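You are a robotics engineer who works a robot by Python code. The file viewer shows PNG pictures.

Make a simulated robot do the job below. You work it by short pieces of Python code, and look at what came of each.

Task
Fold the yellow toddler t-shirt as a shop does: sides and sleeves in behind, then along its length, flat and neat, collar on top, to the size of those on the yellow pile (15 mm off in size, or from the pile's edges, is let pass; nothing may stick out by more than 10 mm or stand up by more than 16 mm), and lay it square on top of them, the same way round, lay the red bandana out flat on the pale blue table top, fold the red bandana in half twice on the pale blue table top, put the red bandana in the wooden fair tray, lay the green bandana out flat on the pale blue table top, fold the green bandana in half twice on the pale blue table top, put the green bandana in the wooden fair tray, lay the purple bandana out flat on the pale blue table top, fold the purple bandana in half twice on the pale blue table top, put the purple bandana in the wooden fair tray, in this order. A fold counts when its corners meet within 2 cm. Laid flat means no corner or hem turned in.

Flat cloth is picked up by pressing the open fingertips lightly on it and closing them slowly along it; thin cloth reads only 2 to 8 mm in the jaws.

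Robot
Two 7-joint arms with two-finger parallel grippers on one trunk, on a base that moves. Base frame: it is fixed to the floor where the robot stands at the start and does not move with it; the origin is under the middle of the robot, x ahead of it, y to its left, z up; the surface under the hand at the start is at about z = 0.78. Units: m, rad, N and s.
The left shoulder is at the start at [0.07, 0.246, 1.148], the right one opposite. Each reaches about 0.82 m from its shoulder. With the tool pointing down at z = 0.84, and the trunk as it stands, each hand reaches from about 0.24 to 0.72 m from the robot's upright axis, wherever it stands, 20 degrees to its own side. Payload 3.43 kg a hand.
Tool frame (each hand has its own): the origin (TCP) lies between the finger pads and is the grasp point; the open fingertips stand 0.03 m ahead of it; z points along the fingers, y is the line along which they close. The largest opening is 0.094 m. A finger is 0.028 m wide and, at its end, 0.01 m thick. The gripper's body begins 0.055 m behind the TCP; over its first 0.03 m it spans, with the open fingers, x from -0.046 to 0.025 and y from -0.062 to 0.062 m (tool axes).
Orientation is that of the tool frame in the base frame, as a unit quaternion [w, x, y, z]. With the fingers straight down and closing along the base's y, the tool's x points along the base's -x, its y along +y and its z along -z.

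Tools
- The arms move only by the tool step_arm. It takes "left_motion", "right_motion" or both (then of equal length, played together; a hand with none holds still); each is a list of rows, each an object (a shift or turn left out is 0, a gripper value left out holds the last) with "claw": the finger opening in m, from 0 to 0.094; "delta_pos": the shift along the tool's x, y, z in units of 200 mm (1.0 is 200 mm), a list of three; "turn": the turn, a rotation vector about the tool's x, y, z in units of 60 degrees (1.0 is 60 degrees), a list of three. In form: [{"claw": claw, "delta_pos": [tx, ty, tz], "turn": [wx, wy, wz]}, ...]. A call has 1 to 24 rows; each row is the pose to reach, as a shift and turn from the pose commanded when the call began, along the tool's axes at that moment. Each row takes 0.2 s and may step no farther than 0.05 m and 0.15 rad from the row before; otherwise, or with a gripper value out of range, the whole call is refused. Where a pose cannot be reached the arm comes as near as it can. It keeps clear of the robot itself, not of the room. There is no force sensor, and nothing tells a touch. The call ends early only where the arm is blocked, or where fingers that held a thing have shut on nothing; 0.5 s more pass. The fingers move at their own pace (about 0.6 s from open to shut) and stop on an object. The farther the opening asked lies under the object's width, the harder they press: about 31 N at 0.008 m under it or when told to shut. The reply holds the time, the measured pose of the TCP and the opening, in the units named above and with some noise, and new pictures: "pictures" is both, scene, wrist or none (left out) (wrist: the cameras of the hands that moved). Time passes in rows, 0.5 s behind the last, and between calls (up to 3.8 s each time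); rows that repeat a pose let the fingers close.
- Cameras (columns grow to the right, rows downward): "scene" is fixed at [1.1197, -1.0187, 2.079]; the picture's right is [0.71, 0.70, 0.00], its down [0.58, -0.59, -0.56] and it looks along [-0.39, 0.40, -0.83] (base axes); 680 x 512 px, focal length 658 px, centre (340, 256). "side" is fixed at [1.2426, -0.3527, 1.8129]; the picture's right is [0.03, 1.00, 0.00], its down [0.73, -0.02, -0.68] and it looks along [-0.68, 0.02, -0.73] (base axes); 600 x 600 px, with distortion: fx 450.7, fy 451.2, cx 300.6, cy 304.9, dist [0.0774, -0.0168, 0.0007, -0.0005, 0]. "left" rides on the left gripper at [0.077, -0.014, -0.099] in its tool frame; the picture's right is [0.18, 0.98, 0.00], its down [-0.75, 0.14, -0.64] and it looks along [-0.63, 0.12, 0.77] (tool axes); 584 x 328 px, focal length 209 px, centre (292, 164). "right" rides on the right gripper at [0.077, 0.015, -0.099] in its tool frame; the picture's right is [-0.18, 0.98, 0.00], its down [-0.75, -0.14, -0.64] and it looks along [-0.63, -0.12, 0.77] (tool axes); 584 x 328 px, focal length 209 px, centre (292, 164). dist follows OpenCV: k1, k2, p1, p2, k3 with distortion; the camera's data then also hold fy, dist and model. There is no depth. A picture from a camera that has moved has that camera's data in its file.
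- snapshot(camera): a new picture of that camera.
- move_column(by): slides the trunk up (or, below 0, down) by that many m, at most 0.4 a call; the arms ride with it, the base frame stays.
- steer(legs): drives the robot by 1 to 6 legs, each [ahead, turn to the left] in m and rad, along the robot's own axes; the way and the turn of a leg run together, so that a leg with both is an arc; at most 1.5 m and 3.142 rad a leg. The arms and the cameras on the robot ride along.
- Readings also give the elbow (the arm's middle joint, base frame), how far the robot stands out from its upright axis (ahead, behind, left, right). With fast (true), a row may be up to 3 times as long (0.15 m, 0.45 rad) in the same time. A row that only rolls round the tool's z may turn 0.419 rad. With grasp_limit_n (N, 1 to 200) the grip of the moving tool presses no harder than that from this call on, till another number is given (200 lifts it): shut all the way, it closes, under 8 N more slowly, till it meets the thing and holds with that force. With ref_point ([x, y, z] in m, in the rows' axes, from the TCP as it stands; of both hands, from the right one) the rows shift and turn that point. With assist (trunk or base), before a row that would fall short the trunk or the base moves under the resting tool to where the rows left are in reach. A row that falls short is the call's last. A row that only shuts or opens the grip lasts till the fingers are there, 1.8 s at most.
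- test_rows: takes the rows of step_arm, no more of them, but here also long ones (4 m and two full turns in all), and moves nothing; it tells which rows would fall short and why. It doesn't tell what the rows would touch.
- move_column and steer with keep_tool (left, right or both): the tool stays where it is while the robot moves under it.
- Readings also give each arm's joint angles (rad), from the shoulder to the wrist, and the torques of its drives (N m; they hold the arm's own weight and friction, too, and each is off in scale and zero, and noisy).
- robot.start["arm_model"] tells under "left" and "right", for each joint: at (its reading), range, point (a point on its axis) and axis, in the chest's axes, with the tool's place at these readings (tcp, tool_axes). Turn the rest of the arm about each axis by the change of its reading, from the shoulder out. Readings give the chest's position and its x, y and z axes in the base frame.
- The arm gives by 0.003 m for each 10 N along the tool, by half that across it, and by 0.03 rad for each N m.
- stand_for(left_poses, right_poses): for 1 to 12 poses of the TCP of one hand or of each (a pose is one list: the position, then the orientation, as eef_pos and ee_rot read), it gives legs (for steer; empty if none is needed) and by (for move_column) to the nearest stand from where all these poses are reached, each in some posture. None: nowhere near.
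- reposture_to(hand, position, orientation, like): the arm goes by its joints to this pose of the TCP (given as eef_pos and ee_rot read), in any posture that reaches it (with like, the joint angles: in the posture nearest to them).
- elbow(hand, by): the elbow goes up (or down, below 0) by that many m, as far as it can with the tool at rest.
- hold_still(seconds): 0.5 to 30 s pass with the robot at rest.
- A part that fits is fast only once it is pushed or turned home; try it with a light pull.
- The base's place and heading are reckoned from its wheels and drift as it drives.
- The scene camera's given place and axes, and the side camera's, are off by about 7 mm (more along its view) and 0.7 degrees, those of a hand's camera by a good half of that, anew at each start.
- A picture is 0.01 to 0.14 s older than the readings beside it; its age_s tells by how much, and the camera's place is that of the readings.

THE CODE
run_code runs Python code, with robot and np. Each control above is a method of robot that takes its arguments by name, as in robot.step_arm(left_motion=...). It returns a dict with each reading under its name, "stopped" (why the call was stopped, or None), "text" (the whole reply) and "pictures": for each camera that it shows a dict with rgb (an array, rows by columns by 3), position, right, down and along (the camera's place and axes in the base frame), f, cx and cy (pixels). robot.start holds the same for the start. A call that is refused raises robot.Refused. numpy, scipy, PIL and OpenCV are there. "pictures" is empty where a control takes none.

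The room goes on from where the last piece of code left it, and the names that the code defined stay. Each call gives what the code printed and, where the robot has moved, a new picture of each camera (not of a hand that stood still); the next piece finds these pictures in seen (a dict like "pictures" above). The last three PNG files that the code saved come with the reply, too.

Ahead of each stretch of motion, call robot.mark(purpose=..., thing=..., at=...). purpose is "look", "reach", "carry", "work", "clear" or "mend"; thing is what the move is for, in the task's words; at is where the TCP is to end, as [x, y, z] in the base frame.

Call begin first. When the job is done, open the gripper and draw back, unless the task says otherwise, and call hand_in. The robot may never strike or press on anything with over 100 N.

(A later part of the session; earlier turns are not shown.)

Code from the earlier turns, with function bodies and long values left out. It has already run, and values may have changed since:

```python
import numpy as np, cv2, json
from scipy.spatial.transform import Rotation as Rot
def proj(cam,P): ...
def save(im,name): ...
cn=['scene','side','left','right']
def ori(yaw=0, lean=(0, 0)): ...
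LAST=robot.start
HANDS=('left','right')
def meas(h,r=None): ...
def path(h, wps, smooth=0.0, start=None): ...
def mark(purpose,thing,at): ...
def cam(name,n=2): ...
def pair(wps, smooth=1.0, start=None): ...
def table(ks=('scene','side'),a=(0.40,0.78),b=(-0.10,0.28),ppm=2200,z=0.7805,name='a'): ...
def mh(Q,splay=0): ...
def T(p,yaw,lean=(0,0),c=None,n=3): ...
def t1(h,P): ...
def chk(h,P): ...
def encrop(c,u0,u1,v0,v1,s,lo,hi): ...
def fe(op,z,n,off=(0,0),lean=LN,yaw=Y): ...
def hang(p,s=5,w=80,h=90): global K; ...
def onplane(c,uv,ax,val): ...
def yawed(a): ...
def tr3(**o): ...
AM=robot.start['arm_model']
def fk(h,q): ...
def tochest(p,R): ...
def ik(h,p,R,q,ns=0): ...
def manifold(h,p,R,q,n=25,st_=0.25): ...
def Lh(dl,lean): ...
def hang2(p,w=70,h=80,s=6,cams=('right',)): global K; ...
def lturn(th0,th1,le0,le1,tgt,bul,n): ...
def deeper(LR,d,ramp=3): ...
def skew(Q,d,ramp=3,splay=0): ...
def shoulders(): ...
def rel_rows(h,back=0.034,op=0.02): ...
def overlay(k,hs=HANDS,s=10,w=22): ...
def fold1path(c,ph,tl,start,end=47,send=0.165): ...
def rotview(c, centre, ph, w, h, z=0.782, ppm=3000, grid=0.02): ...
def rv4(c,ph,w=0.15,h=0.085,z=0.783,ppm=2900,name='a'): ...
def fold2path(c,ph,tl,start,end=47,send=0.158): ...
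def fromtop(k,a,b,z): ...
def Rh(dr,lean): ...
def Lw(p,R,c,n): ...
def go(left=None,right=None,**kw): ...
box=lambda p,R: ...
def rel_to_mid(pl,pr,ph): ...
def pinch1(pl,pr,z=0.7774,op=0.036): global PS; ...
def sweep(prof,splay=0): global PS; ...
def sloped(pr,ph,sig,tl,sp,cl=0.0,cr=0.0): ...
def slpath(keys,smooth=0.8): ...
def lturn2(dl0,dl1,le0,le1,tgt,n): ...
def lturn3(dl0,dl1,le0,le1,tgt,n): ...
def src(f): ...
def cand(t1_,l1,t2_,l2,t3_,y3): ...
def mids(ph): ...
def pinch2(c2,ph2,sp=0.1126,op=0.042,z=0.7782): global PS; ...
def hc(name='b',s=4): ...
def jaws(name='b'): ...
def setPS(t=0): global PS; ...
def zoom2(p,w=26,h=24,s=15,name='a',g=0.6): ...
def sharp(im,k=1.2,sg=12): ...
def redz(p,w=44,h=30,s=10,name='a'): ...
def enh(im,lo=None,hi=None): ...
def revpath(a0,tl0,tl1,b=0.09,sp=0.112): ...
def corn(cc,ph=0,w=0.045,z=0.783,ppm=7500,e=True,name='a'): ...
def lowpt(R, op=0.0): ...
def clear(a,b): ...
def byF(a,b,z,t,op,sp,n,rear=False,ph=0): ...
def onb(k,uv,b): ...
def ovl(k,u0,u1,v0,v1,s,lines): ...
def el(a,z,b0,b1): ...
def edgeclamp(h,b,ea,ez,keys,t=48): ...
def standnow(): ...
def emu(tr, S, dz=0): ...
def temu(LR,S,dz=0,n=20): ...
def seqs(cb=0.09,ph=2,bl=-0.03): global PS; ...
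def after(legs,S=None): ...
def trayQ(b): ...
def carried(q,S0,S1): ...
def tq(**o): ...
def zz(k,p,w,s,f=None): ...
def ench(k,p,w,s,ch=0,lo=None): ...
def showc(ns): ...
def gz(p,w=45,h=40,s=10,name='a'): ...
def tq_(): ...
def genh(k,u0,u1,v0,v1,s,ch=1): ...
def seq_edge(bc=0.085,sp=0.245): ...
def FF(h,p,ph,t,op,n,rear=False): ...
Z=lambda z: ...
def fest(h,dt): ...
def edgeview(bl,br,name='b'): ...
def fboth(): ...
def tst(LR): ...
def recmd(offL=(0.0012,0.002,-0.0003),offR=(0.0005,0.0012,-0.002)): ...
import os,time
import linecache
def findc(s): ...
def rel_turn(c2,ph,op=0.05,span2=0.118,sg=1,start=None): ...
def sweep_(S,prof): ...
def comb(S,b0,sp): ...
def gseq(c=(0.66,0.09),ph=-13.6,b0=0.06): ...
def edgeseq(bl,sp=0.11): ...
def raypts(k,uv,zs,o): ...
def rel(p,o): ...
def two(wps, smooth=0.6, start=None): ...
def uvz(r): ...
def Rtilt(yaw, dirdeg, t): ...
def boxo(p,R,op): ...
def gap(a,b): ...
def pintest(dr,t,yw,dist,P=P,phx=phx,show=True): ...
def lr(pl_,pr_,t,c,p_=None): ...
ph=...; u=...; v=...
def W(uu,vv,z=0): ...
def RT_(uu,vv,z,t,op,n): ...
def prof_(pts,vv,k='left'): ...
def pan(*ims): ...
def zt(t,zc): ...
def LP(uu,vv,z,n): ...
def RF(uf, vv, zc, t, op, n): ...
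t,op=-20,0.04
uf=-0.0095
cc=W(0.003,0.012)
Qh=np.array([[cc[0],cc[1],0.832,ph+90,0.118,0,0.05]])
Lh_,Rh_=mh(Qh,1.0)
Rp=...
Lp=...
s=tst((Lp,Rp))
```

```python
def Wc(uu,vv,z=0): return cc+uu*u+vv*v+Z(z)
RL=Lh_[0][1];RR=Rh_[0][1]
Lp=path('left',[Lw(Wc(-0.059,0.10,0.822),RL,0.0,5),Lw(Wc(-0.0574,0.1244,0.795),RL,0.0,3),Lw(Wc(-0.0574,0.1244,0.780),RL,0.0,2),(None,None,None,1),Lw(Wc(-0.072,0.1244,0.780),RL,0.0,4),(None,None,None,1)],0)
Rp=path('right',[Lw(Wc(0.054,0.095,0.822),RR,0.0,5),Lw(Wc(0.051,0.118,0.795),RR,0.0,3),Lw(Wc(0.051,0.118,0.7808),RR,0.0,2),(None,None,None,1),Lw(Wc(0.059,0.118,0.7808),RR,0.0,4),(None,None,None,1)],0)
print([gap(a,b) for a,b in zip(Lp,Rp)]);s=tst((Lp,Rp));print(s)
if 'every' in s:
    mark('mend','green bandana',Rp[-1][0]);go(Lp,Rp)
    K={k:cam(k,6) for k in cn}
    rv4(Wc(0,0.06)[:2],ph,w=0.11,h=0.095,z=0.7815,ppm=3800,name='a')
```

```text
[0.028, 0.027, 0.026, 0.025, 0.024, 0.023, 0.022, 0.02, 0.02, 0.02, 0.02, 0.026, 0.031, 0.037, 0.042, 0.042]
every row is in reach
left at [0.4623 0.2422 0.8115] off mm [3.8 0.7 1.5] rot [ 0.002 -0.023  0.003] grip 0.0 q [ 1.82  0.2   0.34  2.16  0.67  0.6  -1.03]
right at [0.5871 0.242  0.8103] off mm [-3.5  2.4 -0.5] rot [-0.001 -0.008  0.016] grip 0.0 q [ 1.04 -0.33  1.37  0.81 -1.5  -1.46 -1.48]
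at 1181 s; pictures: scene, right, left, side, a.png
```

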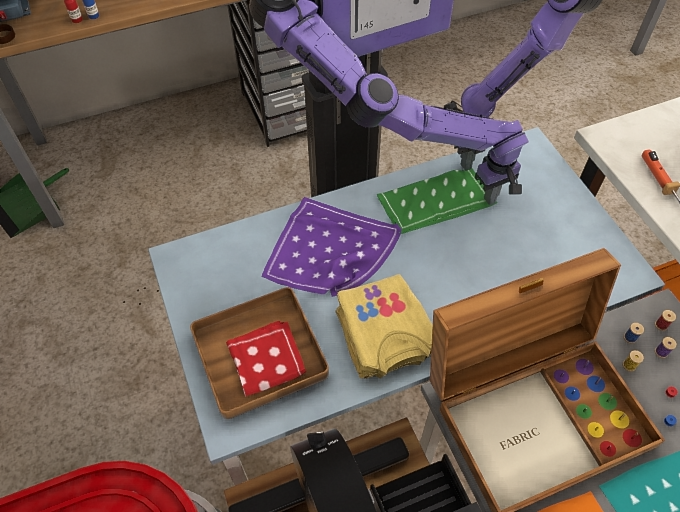

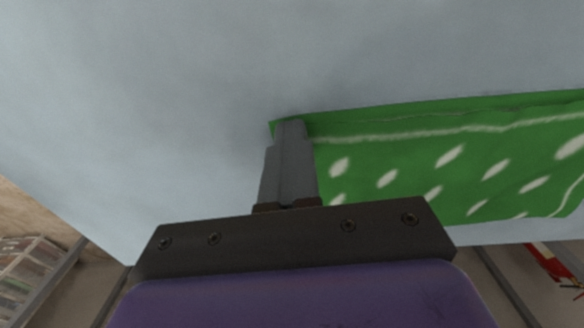

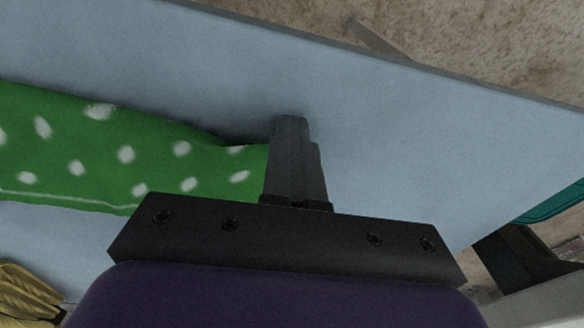

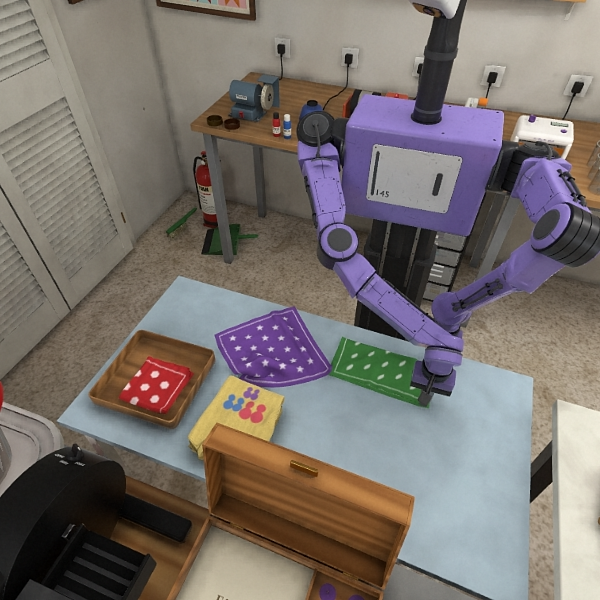

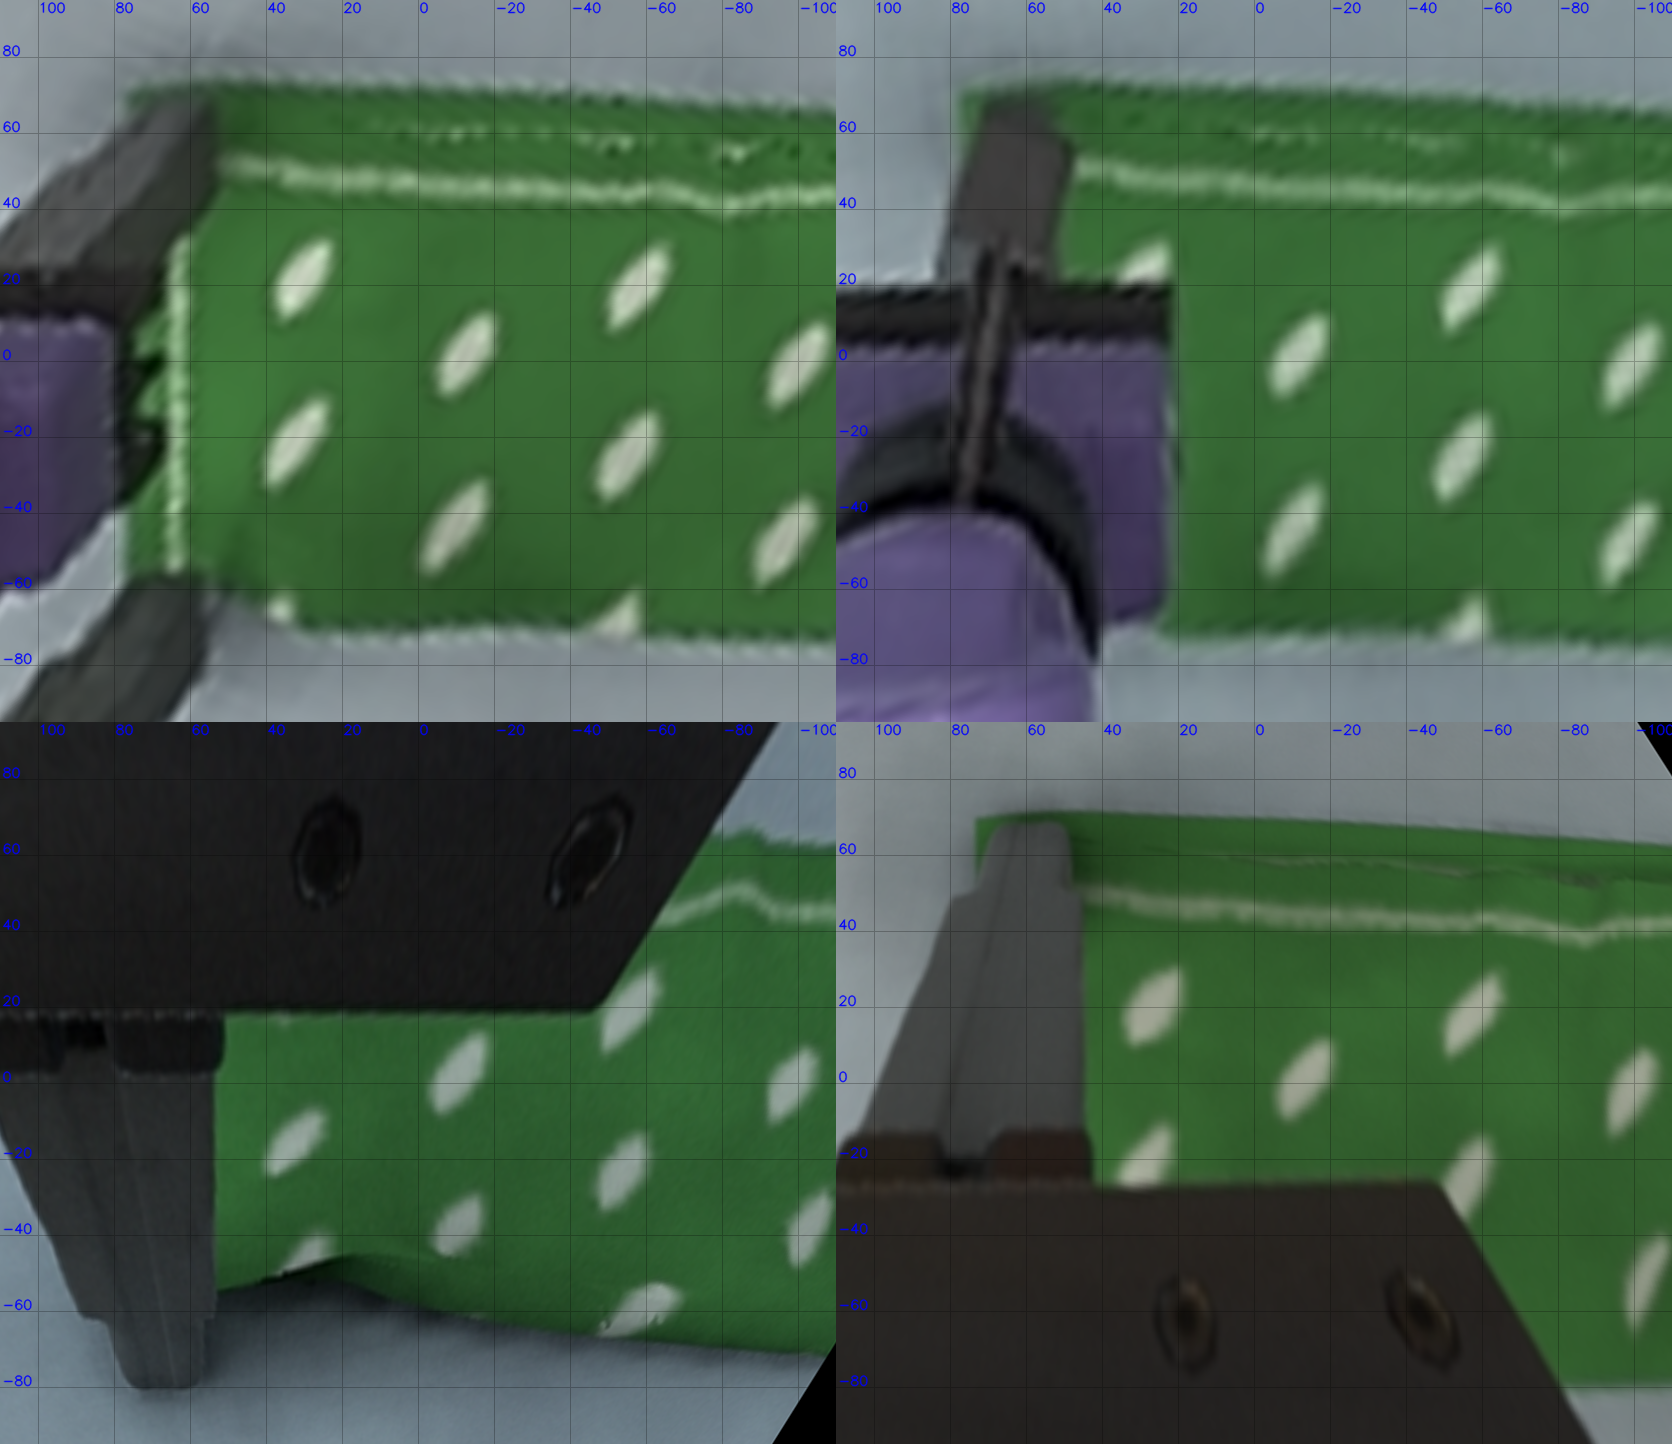

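```python
tl_=Wc(-0.061,0.003);tr_=Wc(0.047,0.001)
pl=tl_-np.array([0.0024,0.0016,0]);pr=tr_-np.array([-0.001,0.0018,0])
Lp=path('left',[Lw(Wc(-0.070,0.1244,0.80),RL,0.0,2),Lw(Wc(-0.066,0.10,0.818),RL,0.015,2),Lw(pl+0.015*v+Z(0.815),RL,0.05,5),Lw(pl+Z(0.796),RL,0.05,3)],0.5)
Rp=path('right',[Lw(Wc(0.058,0.118,0.80),RR,0.0,2),Lw(Wc(0.054,0.097,0.818),RR,0.015,2),Lw(pr+0.015*v+Z(0.815),RR,0.05,5),Lw(pr+Z(0.796),RR,0.05,3)],0.5)
s=tst((Lp,Rp));print(s)
if 'every' in s:
    mark('reach','green bandana',Rp[-1][0]);go(Lp,Rp)
    K={k:cam(k,8) for k in cn}
    rv4(cc[:2],ph,w=0.16,h=0.095,z=0.7815,ppm=2900,name='c')
    for h,t in(('left',tl_),('right',tr_)):
        p,R=meas(h);e=p+0.03*R[:,2]-cc;print(h,'tip u,v',round(e@u*1e3,1),round(e@v*1e3,1),'z',round(e[2],4),'finger tilt',round(R[2,1],4))
```

```text
every row is in reach
left at [0.4731 0.1203 0.8244] off mm [ 1.8  1.5 -1.6] rot [ 0.005 -0.008  0.007] grip 0.0502 q [ 1.82 -0.11  0.56  1.99  1.12  0.65 -1.17]
right at [0.5834 0.1224 0.8238] off mm [-0.4  1.9 -2.2] rot [-0.001 -0.01   0.016] grip 0.0496 q [ 1.12  0.16  1.37  1.44 -1.56 -1.5  -1.32]
left tip u,v -61.3 3.0 z 0.7944 finger tilt 0.0046
right tip u,v 47.9 1.0 z 0.7938 finger tilt 0.0014
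at 1184 s; pictures: scene, right, left, side, c.png
```

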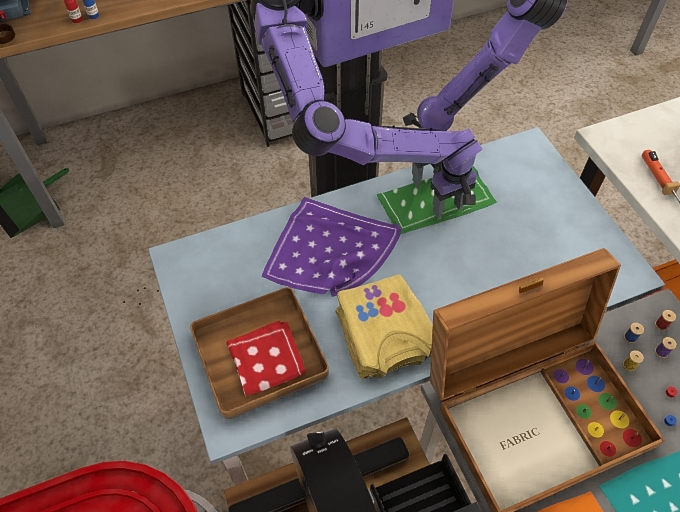

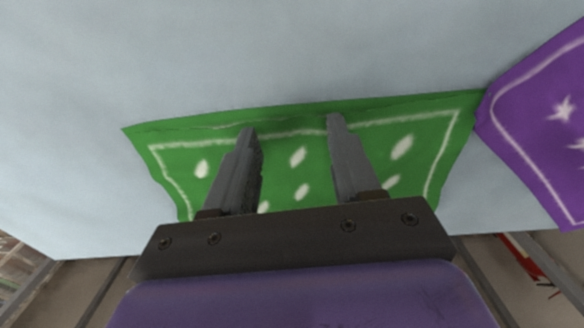

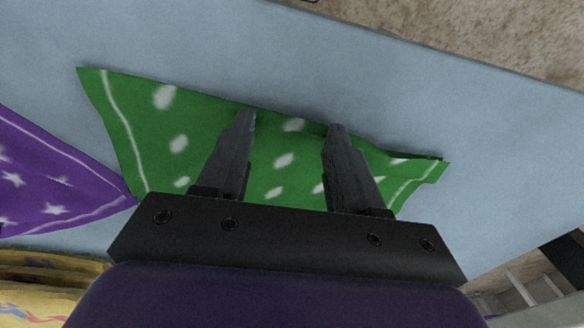

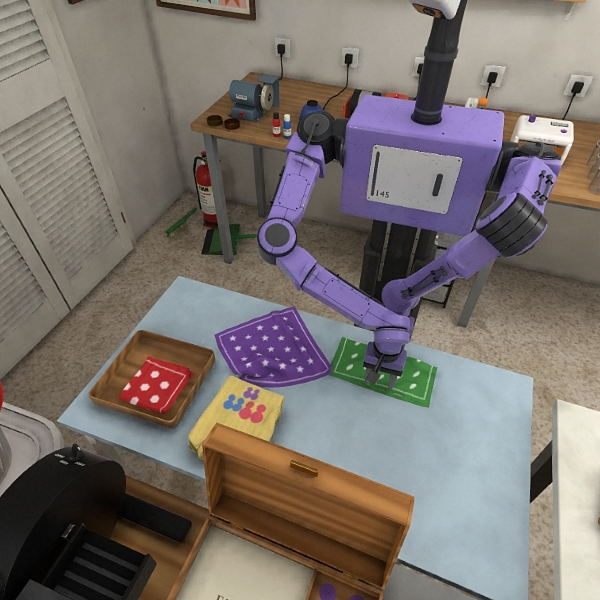

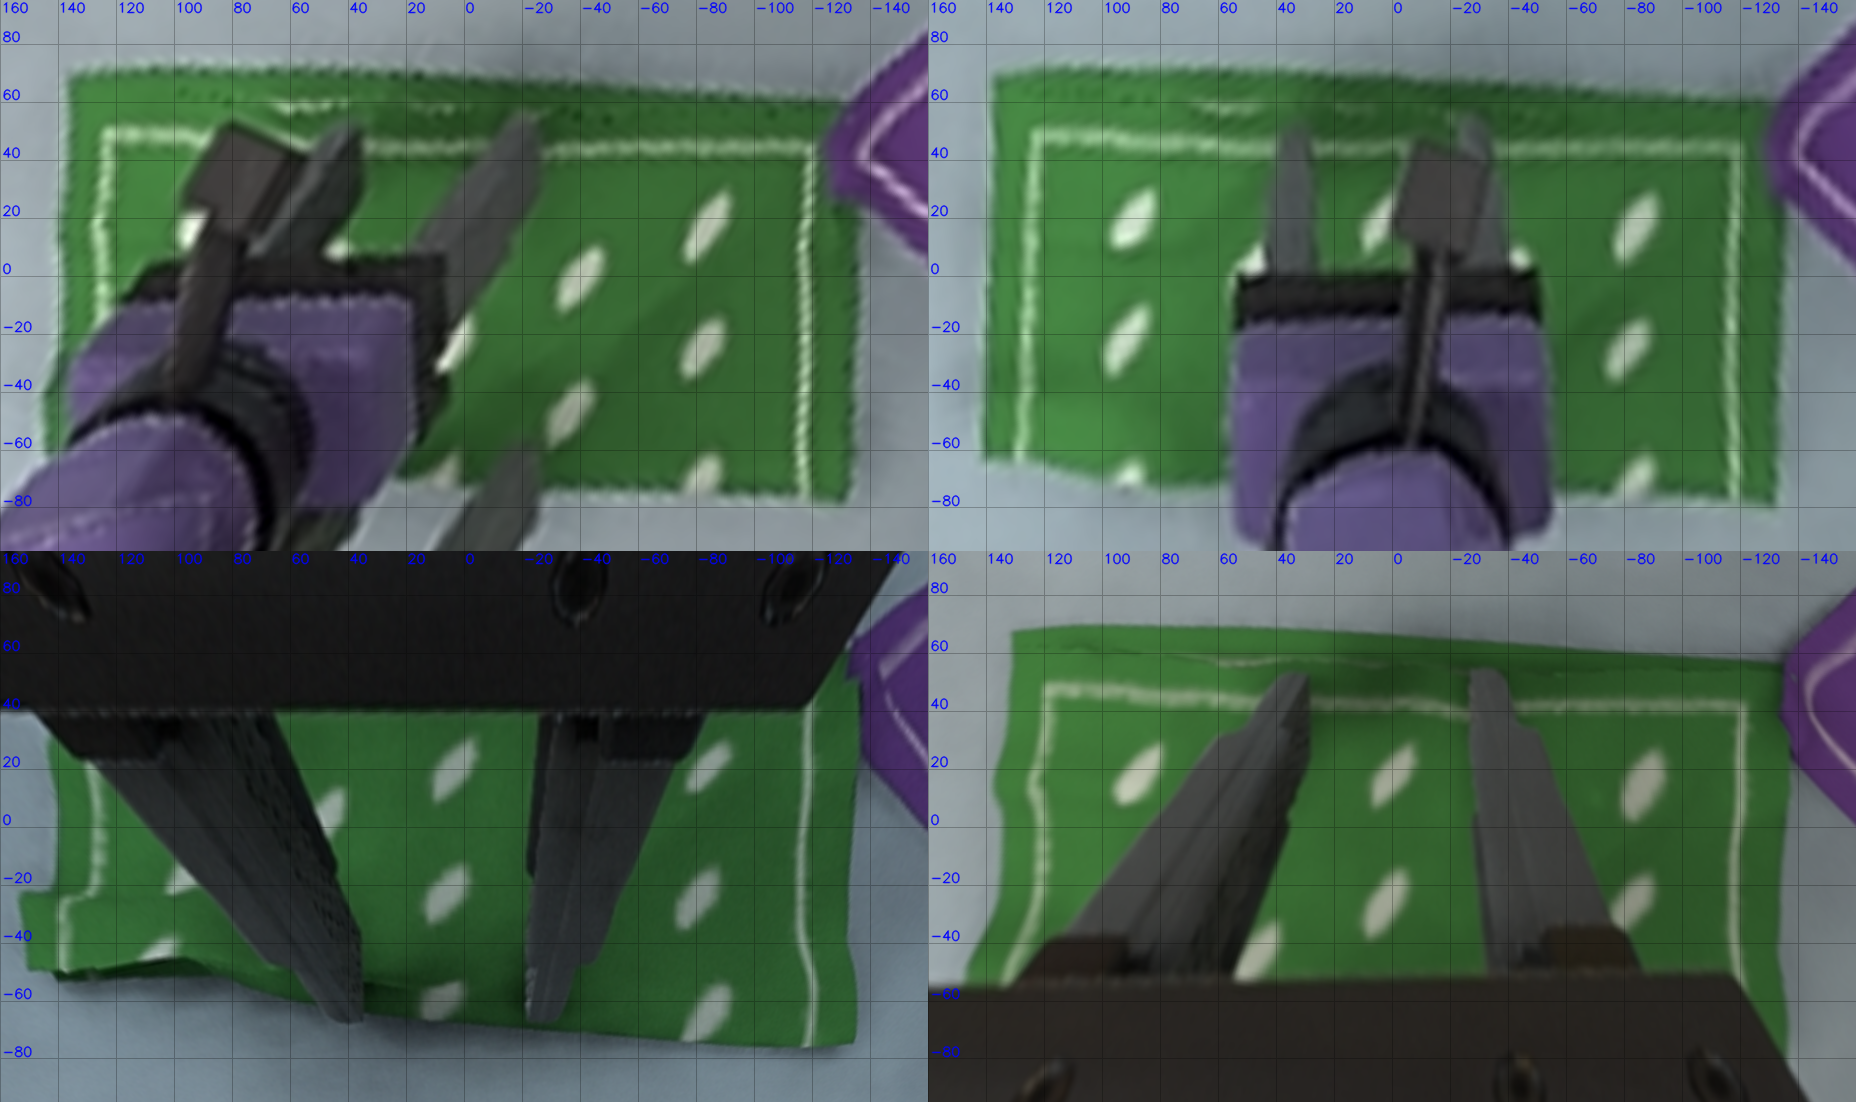

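```python
for h in HANDS:
    p,R=meas(h);op=LAST[h+'_grip_width']
    print(h,[np.round(proj(K[h],p+R@np.array([0.0135,y,0.028])),1).tolist() for y in(-op/2,0,op/2)])
save(pan(genh('left',225,365,85,165,7),genh('right',220,360,85,165,7)),'a')
```

```text
left [[253.3, 109.5], [291.6, 116.1], [328.3, 122.4]]
right [[251.1, 126.0], [286.4, 120.3], [323.2, 114.5]]
at 1184 s; pictures: a.png
```

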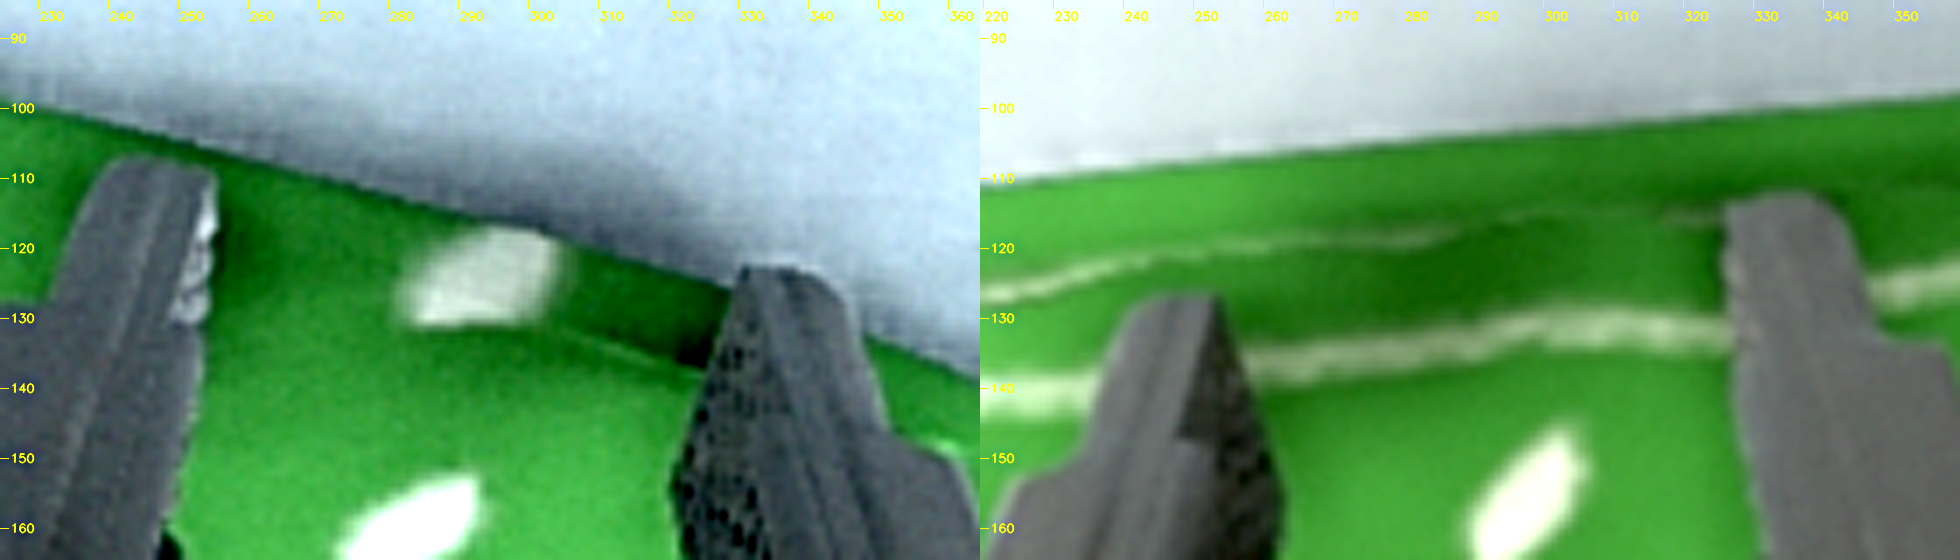

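```python
pl=pl+0.0013*v+0.001*u;pr=pr-0.0018*v
Lp=path('left',[Lw(pl+Z(0.784),RL,0.05,2),Lw(pl+Z(0.7788),RL,0.05,2),(None,None,None,1),(None,None,0.0,9)],0)
Rp=path('right',[Lw(pr+Z(0.784),RR,0.05,2),Lw(pr+Z(0.7784),RR,0.05,2),(None,None,None,1),(None,None,0.0,9)],0)
s=tst((Lp,Rp));print(s)
if 'every' in s:
    mark('reach','green bandana',Rp[-1][0]);go(Lp,Rp)
    K={k:cam(k,8) for k in cn}
    rv4(cc[:2],ph,w=0.16,h=0.095,z=0.7815,ppm=2900,name='c');time.sleep(1)
    save(pan(genh('left',255,335,85,165,10),genh('right',250,330,85,165,10)),'a')
```

```text
every row is in reach
left at [0.4747 0.1208 0.8113] off mm [2.4 0.6 2.5] rot [-0.003 -0.01   0.009] grip 0.0023 q [ 1.78 -0.11  0.55  1.96  1.09  0.63 -1.15]
right at [0.5831 0.1211 0.8103] off mm [-0.7  2.4  1.9] rot [-0.001 -0.012  0.013] grip 0.0026 q [ 1.09  0.15  1.36  1.4  -1.58 -1.47 -1.34]
at 1189 s; pictures: scene, right, left, side, c.png, a.png
```

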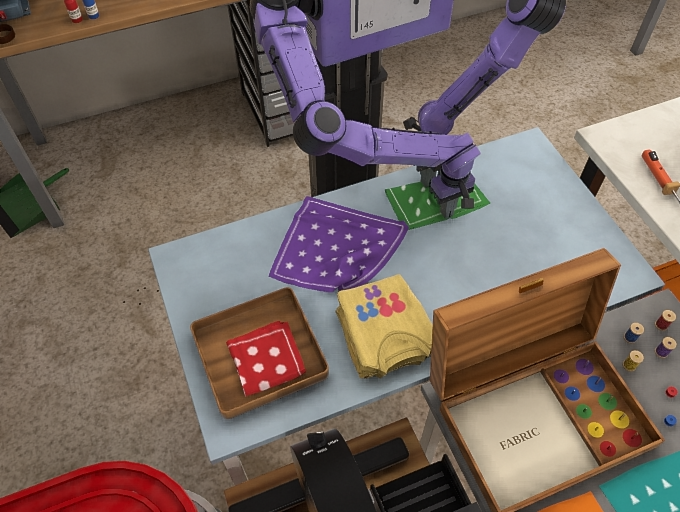

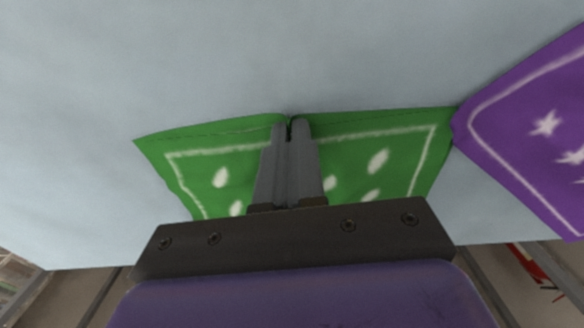

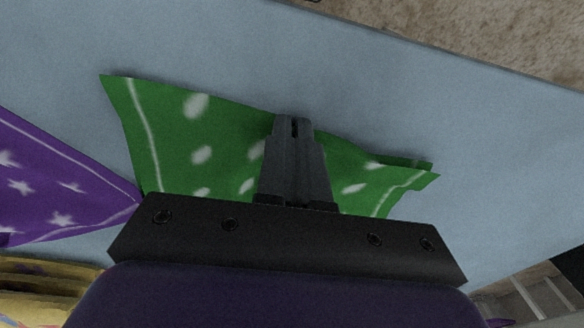

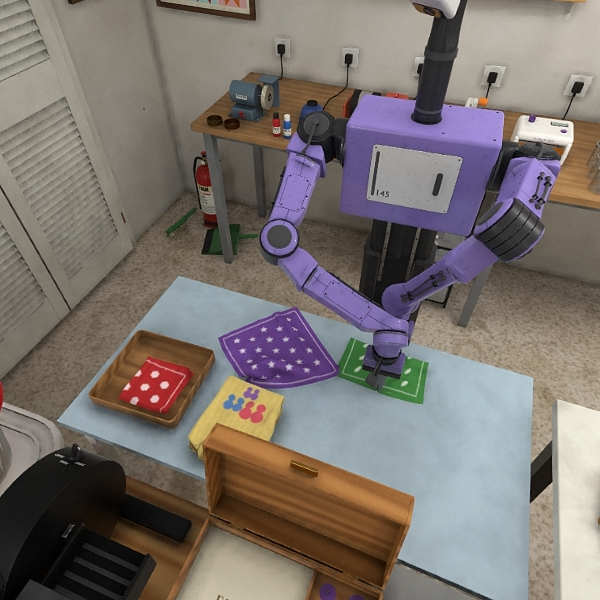

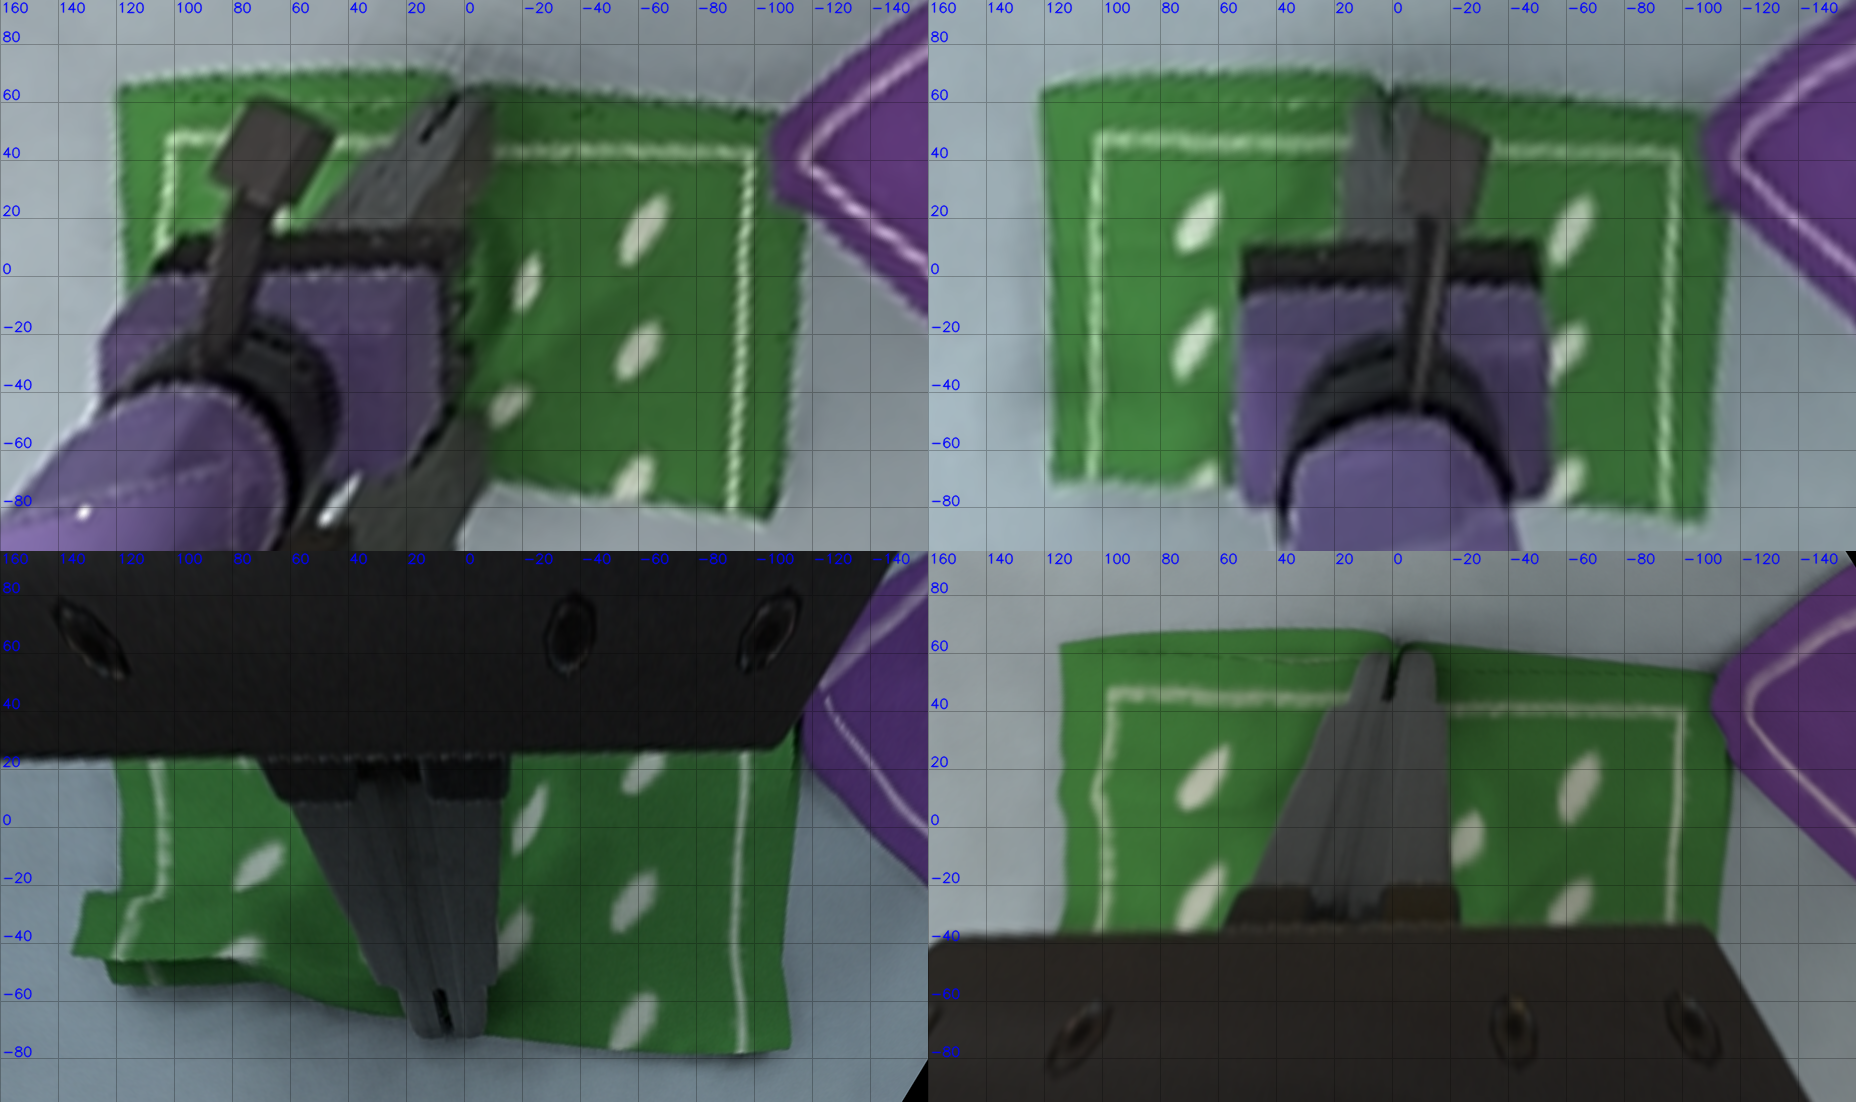

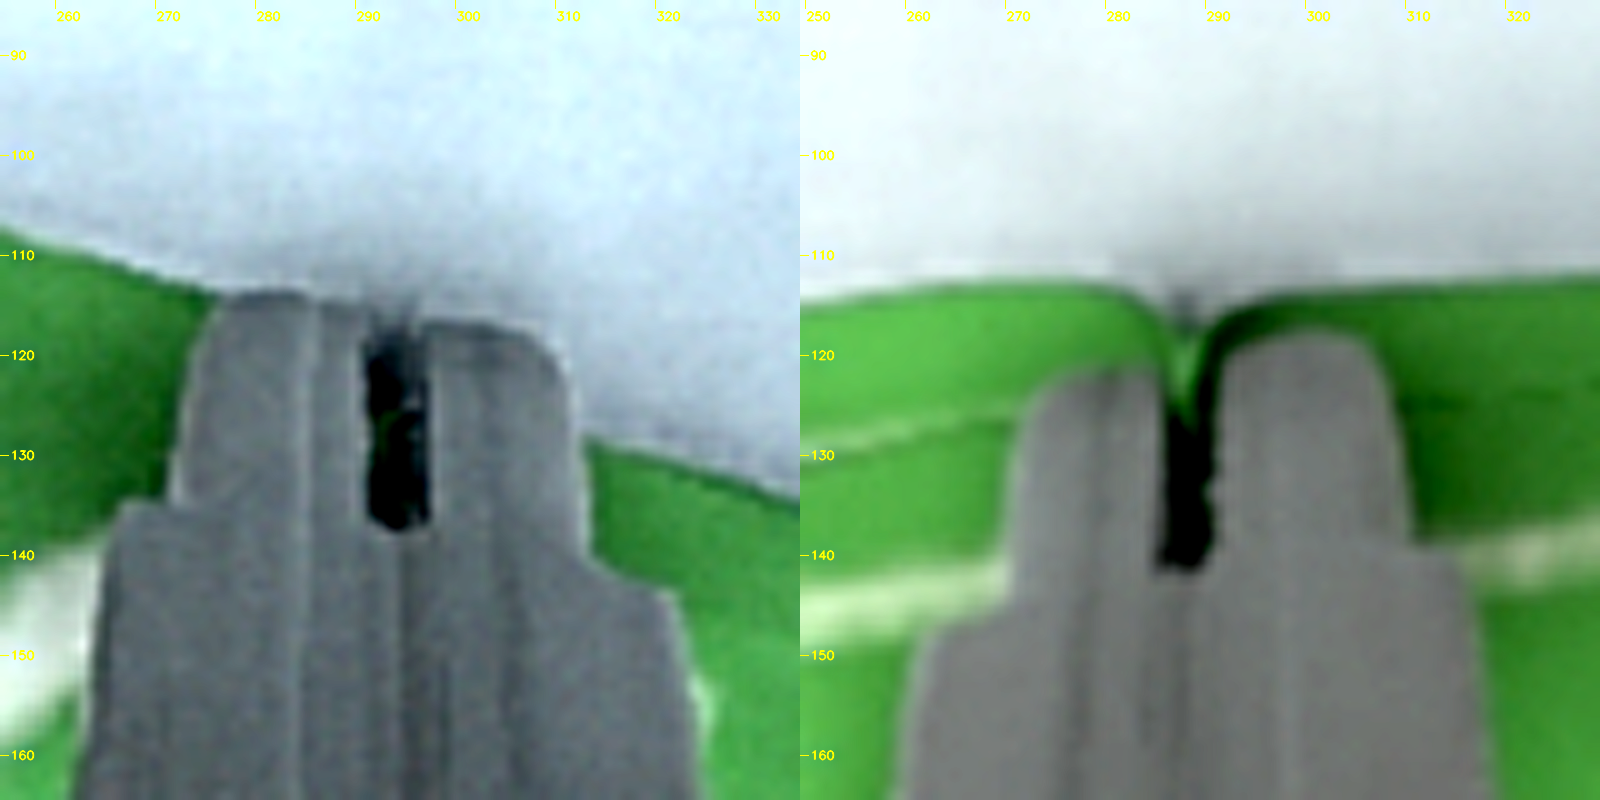

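```python
table(ks=['side','scene'],a=(0.36,0.78),b=(-0.42,0.30),ppm=1300,name='b')
cm=(pl+pr)/2;d=pl-pr;ph2=np.degrees(np.arctan2(d[1],d[0]))-90;ph2=ph2%360;sp2=np.linalg.norm(d);print(cm,ph2,sp2)
S0=np.array([cm[0],cm[1],0.7786,ph2,sp2,0,0])
def fold2path(b0):
    Qa=pair([((cm[0],cm[1]-0.004,0.805),ph2,sp2,0,0,2),((cm[0],cm[1]-0.03,0.865),ph2-3,sp2,0,0,4),((cm[0]+0.005,cm[1]-0.065,0.912),ph2-18,sp2,0,0,4),((0.52,b0,0.925),30,sp2,0,0,7),((0.47,b0,0.925),0,sp2,-5,0,5),((0.42,b0,0.92),0,sp2,-12,0,3),((0.388,b0,0.892),0,sp2,-20,0,3)],0.8,start=S0)
    Qb=pair([((a,b0,z),0,sp2,t,0,n) for a,z,t,n in[(0.388,0.884,-21,1),(0.42,0.878,-25,2),(0.468,0.861,-31,2),(0.512,0.836,-37,2),(0.544,0.810,-42,2),(0.561,0.7955,-45,2)]],0,start=Qa[-1])
    return Qa,Qb
for b0 in(0.075,0.06):
    Qa,Qb=fold2path(b0);LR=mh(np.vstack([Qa,Qb]),1.0);print(b0,chk('left',LR[0]),chk('right',LR[1]),tst(LR)[:300])
```

```text
[0.52804464 0.11944434 0.        ] 89.18989374178295 0.11052385325852959
0.075 [0.027 0.106] [0.027 0.106] left hand would fall short: row 14, 15, 16, 17, 18, 19, 20, 21, 22, 23, 24 (row 14: joint 7 at its end (1 is at the shoulder); short by 0.012 m and 0.192 rad; the last pose is in reach with the trunk moved by -0.3 m; with assist the robot looks for a place from which the rows are in reach)
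0.06 [0.027 0.106] [0.027 0.106] left hand would fall short: row 14, 15, 16, 17, 18, 19, 20, 21, 22, 23, 24 (row 14: joint 7 at its end (1 is at the shoulder); short by 0.012 m and 0.192 rad; the last pose is in reach with the trunk moved by -0.3 m; with assist the robot looks for a place from which the rows are in reach)
at 1189 s; pictures: scene, side, b.png
```

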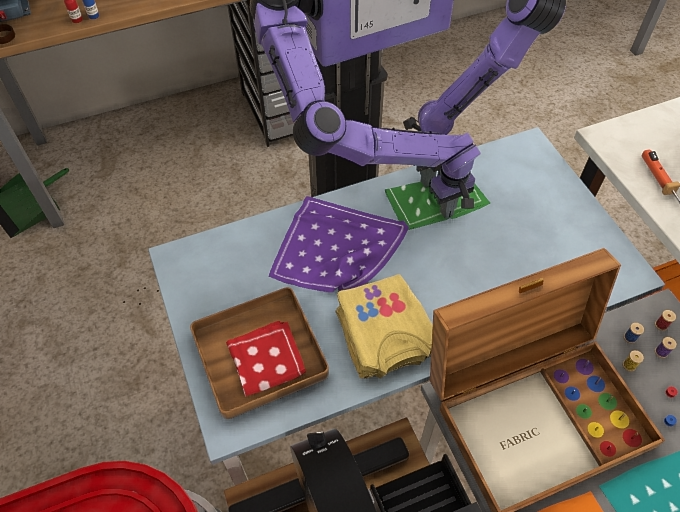

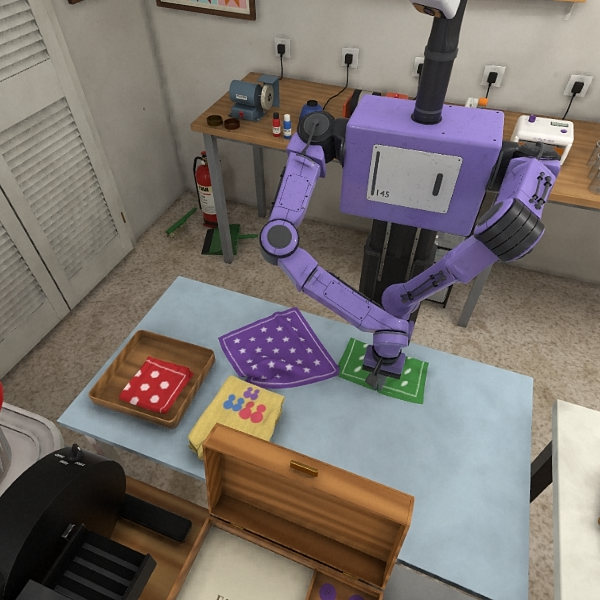

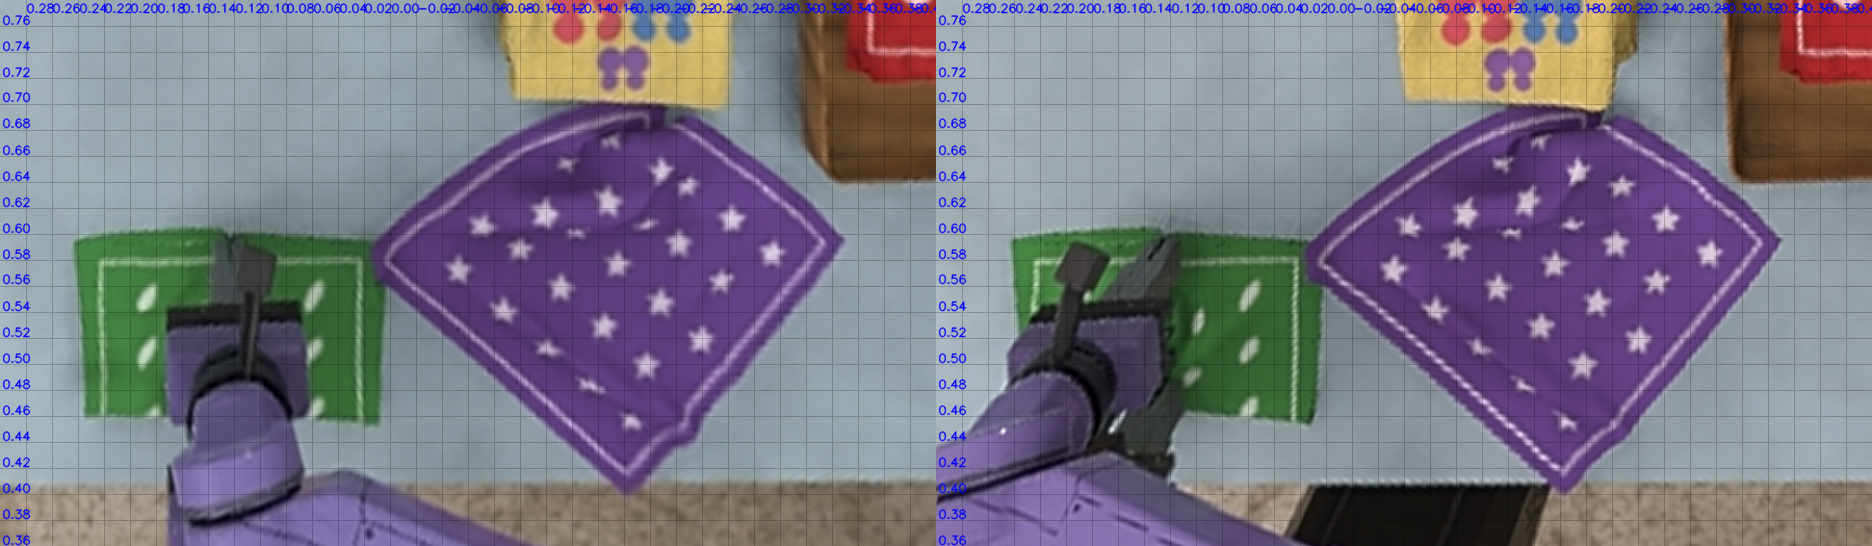

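```python
print(AM['left'] if 'left' in AM else AM)
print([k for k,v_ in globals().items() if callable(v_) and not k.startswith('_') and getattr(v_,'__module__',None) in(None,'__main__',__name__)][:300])
print({k:LAST[k] for k in LAST if 'elbow' in k or 'chest' in k})
```

```text
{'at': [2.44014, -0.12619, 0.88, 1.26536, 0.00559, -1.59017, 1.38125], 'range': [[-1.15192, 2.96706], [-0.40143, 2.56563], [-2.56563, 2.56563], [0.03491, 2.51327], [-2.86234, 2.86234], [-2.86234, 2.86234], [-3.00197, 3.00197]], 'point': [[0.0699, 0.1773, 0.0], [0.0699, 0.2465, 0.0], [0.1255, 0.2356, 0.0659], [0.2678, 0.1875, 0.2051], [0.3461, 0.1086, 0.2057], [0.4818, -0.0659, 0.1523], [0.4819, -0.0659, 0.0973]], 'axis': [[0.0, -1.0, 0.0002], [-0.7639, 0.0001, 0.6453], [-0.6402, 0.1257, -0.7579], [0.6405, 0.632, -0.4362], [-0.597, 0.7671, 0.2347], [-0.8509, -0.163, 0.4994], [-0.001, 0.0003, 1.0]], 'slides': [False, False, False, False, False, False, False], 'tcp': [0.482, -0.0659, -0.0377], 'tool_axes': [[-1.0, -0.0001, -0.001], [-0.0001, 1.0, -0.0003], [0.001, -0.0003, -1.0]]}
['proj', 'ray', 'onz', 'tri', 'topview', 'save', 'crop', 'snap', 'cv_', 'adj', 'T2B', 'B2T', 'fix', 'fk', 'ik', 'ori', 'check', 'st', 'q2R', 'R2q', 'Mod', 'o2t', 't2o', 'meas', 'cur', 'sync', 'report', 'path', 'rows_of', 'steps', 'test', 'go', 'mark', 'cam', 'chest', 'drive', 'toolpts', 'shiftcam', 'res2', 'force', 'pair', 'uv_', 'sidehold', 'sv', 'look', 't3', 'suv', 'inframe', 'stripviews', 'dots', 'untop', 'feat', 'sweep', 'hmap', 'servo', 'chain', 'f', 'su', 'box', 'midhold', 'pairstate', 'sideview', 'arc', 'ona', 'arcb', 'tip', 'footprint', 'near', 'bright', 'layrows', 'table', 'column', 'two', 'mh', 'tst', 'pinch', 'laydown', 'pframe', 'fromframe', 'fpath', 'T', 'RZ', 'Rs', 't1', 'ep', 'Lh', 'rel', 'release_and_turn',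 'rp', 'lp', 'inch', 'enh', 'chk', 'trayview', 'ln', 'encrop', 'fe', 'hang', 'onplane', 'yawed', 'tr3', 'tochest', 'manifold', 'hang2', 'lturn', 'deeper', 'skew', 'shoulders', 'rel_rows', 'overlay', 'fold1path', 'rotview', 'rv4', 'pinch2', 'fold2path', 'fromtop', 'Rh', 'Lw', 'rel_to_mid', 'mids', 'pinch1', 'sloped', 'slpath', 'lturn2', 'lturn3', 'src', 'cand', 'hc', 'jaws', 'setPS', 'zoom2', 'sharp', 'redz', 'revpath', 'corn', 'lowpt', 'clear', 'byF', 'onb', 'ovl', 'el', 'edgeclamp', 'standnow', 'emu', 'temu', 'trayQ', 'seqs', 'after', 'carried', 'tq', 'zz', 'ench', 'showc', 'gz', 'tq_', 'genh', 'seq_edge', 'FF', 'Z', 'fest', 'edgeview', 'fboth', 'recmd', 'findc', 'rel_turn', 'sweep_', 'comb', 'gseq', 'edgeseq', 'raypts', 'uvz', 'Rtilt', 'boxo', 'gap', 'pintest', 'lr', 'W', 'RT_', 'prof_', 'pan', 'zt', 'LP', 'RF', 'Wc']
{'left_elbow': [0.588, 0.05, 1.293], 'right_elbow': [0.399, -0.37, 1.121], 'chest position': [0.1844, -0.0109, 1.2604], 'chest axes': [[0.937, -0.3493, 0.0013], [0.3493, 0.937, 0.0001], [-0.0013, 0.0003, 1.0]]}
at 1189 s; pictures: none, as the robot has not moved
```

```python
for f_ in(fk,ik,tochest,manifold): print(src(f_))
import inspect
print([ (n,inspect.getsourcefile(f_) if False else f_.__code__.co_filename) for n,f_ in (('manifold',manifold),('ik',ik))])
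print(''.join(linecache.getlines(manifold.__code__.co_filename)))
```

```text
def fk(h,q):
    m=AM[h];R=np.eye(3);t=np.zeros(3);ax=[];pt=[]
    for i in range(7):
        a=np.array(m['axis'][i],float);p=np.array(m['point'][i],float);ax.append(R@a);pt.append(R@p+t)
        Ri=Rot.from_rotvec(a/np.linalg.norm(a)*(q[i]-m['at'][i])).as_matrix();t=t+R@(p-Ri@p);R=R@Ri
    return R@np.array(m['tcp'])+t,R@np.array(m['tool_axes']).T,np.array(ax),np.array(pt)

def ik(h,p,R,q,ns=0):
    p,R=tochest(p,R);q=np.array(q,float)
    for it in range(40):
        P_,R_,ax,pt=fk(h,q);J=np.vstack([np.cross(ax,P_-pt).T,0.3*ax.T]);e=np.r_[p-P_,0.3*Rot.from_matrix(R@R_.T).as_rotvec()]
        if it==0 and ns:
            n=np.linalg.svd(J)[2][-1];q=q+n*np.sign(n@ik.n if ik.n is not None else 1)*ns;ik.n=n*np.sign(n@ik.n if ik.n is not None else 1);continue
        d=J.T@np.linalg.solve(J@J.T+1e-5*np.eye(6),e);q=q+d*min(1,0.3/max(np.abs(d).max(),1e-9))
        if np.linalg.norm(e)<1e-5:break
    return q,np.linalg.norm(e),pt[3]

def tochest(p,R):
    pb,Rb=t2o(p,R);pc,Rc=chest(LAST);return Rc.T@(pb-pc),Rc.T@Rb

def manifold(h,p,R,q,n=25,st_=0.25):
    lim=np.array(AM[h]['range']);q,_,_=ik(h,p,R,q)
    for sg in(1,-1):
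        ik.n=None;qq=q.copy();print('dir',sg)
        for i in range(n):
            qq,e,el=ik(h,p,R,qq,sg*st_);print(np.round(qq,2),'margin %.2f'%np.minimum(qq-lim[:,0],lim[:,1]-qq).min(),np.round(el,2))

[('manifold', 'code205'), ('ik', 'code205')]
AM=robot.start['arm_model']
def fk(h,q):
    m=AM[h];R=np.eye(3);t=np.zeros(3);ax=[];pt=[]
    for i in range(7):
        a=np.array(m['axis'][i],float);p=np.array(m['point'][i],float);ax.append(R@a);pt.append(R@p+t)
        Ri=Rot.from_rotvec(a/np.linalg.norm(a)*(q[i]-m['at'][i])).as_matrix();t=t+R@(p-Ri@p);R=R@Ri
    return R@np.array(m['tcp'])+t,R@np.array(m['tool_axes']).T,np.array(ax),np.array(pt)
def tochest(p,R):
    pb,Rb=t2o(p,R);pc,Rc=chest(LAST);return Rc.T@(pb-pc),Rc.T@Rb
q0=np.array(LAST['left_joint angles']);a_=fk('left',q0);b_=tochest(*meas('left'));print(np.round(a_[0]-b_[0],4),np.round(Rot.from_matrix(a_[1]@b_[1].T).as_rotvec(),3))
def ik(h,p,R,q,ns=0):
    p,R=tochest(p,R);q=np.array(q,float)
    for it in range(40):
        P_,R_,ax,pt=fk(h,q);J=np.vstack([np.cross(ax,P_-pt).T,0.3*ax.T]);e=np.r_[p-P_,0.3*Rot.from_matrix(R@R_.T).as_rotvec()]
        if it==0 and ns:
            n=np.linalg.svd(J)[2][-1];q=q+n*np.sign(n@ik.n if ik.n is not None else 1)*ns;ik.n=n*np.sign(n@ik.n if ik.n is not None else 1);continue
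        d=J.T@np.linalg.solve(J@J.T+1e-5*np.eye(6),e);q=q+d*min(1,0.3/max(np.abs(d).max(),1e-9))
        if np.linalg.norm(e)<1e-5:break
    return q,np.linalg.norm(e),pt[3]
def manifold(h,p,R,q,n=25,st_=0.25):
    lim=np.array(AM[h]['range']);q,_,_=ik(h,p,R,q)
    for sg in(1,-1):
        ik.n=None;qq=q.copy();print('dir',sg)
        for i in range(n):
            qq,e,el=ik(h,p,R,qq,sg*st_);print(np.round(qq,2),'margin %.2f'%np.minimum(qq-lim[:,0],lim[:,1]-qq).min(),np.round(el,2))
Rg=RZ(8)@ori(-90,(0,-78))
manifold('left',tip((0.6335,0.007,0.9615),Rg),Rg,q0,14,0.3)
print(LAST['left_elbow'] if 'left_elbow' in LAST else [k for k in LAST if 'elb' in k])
at 1189 s; pictures: none, as the robot has not moved
```

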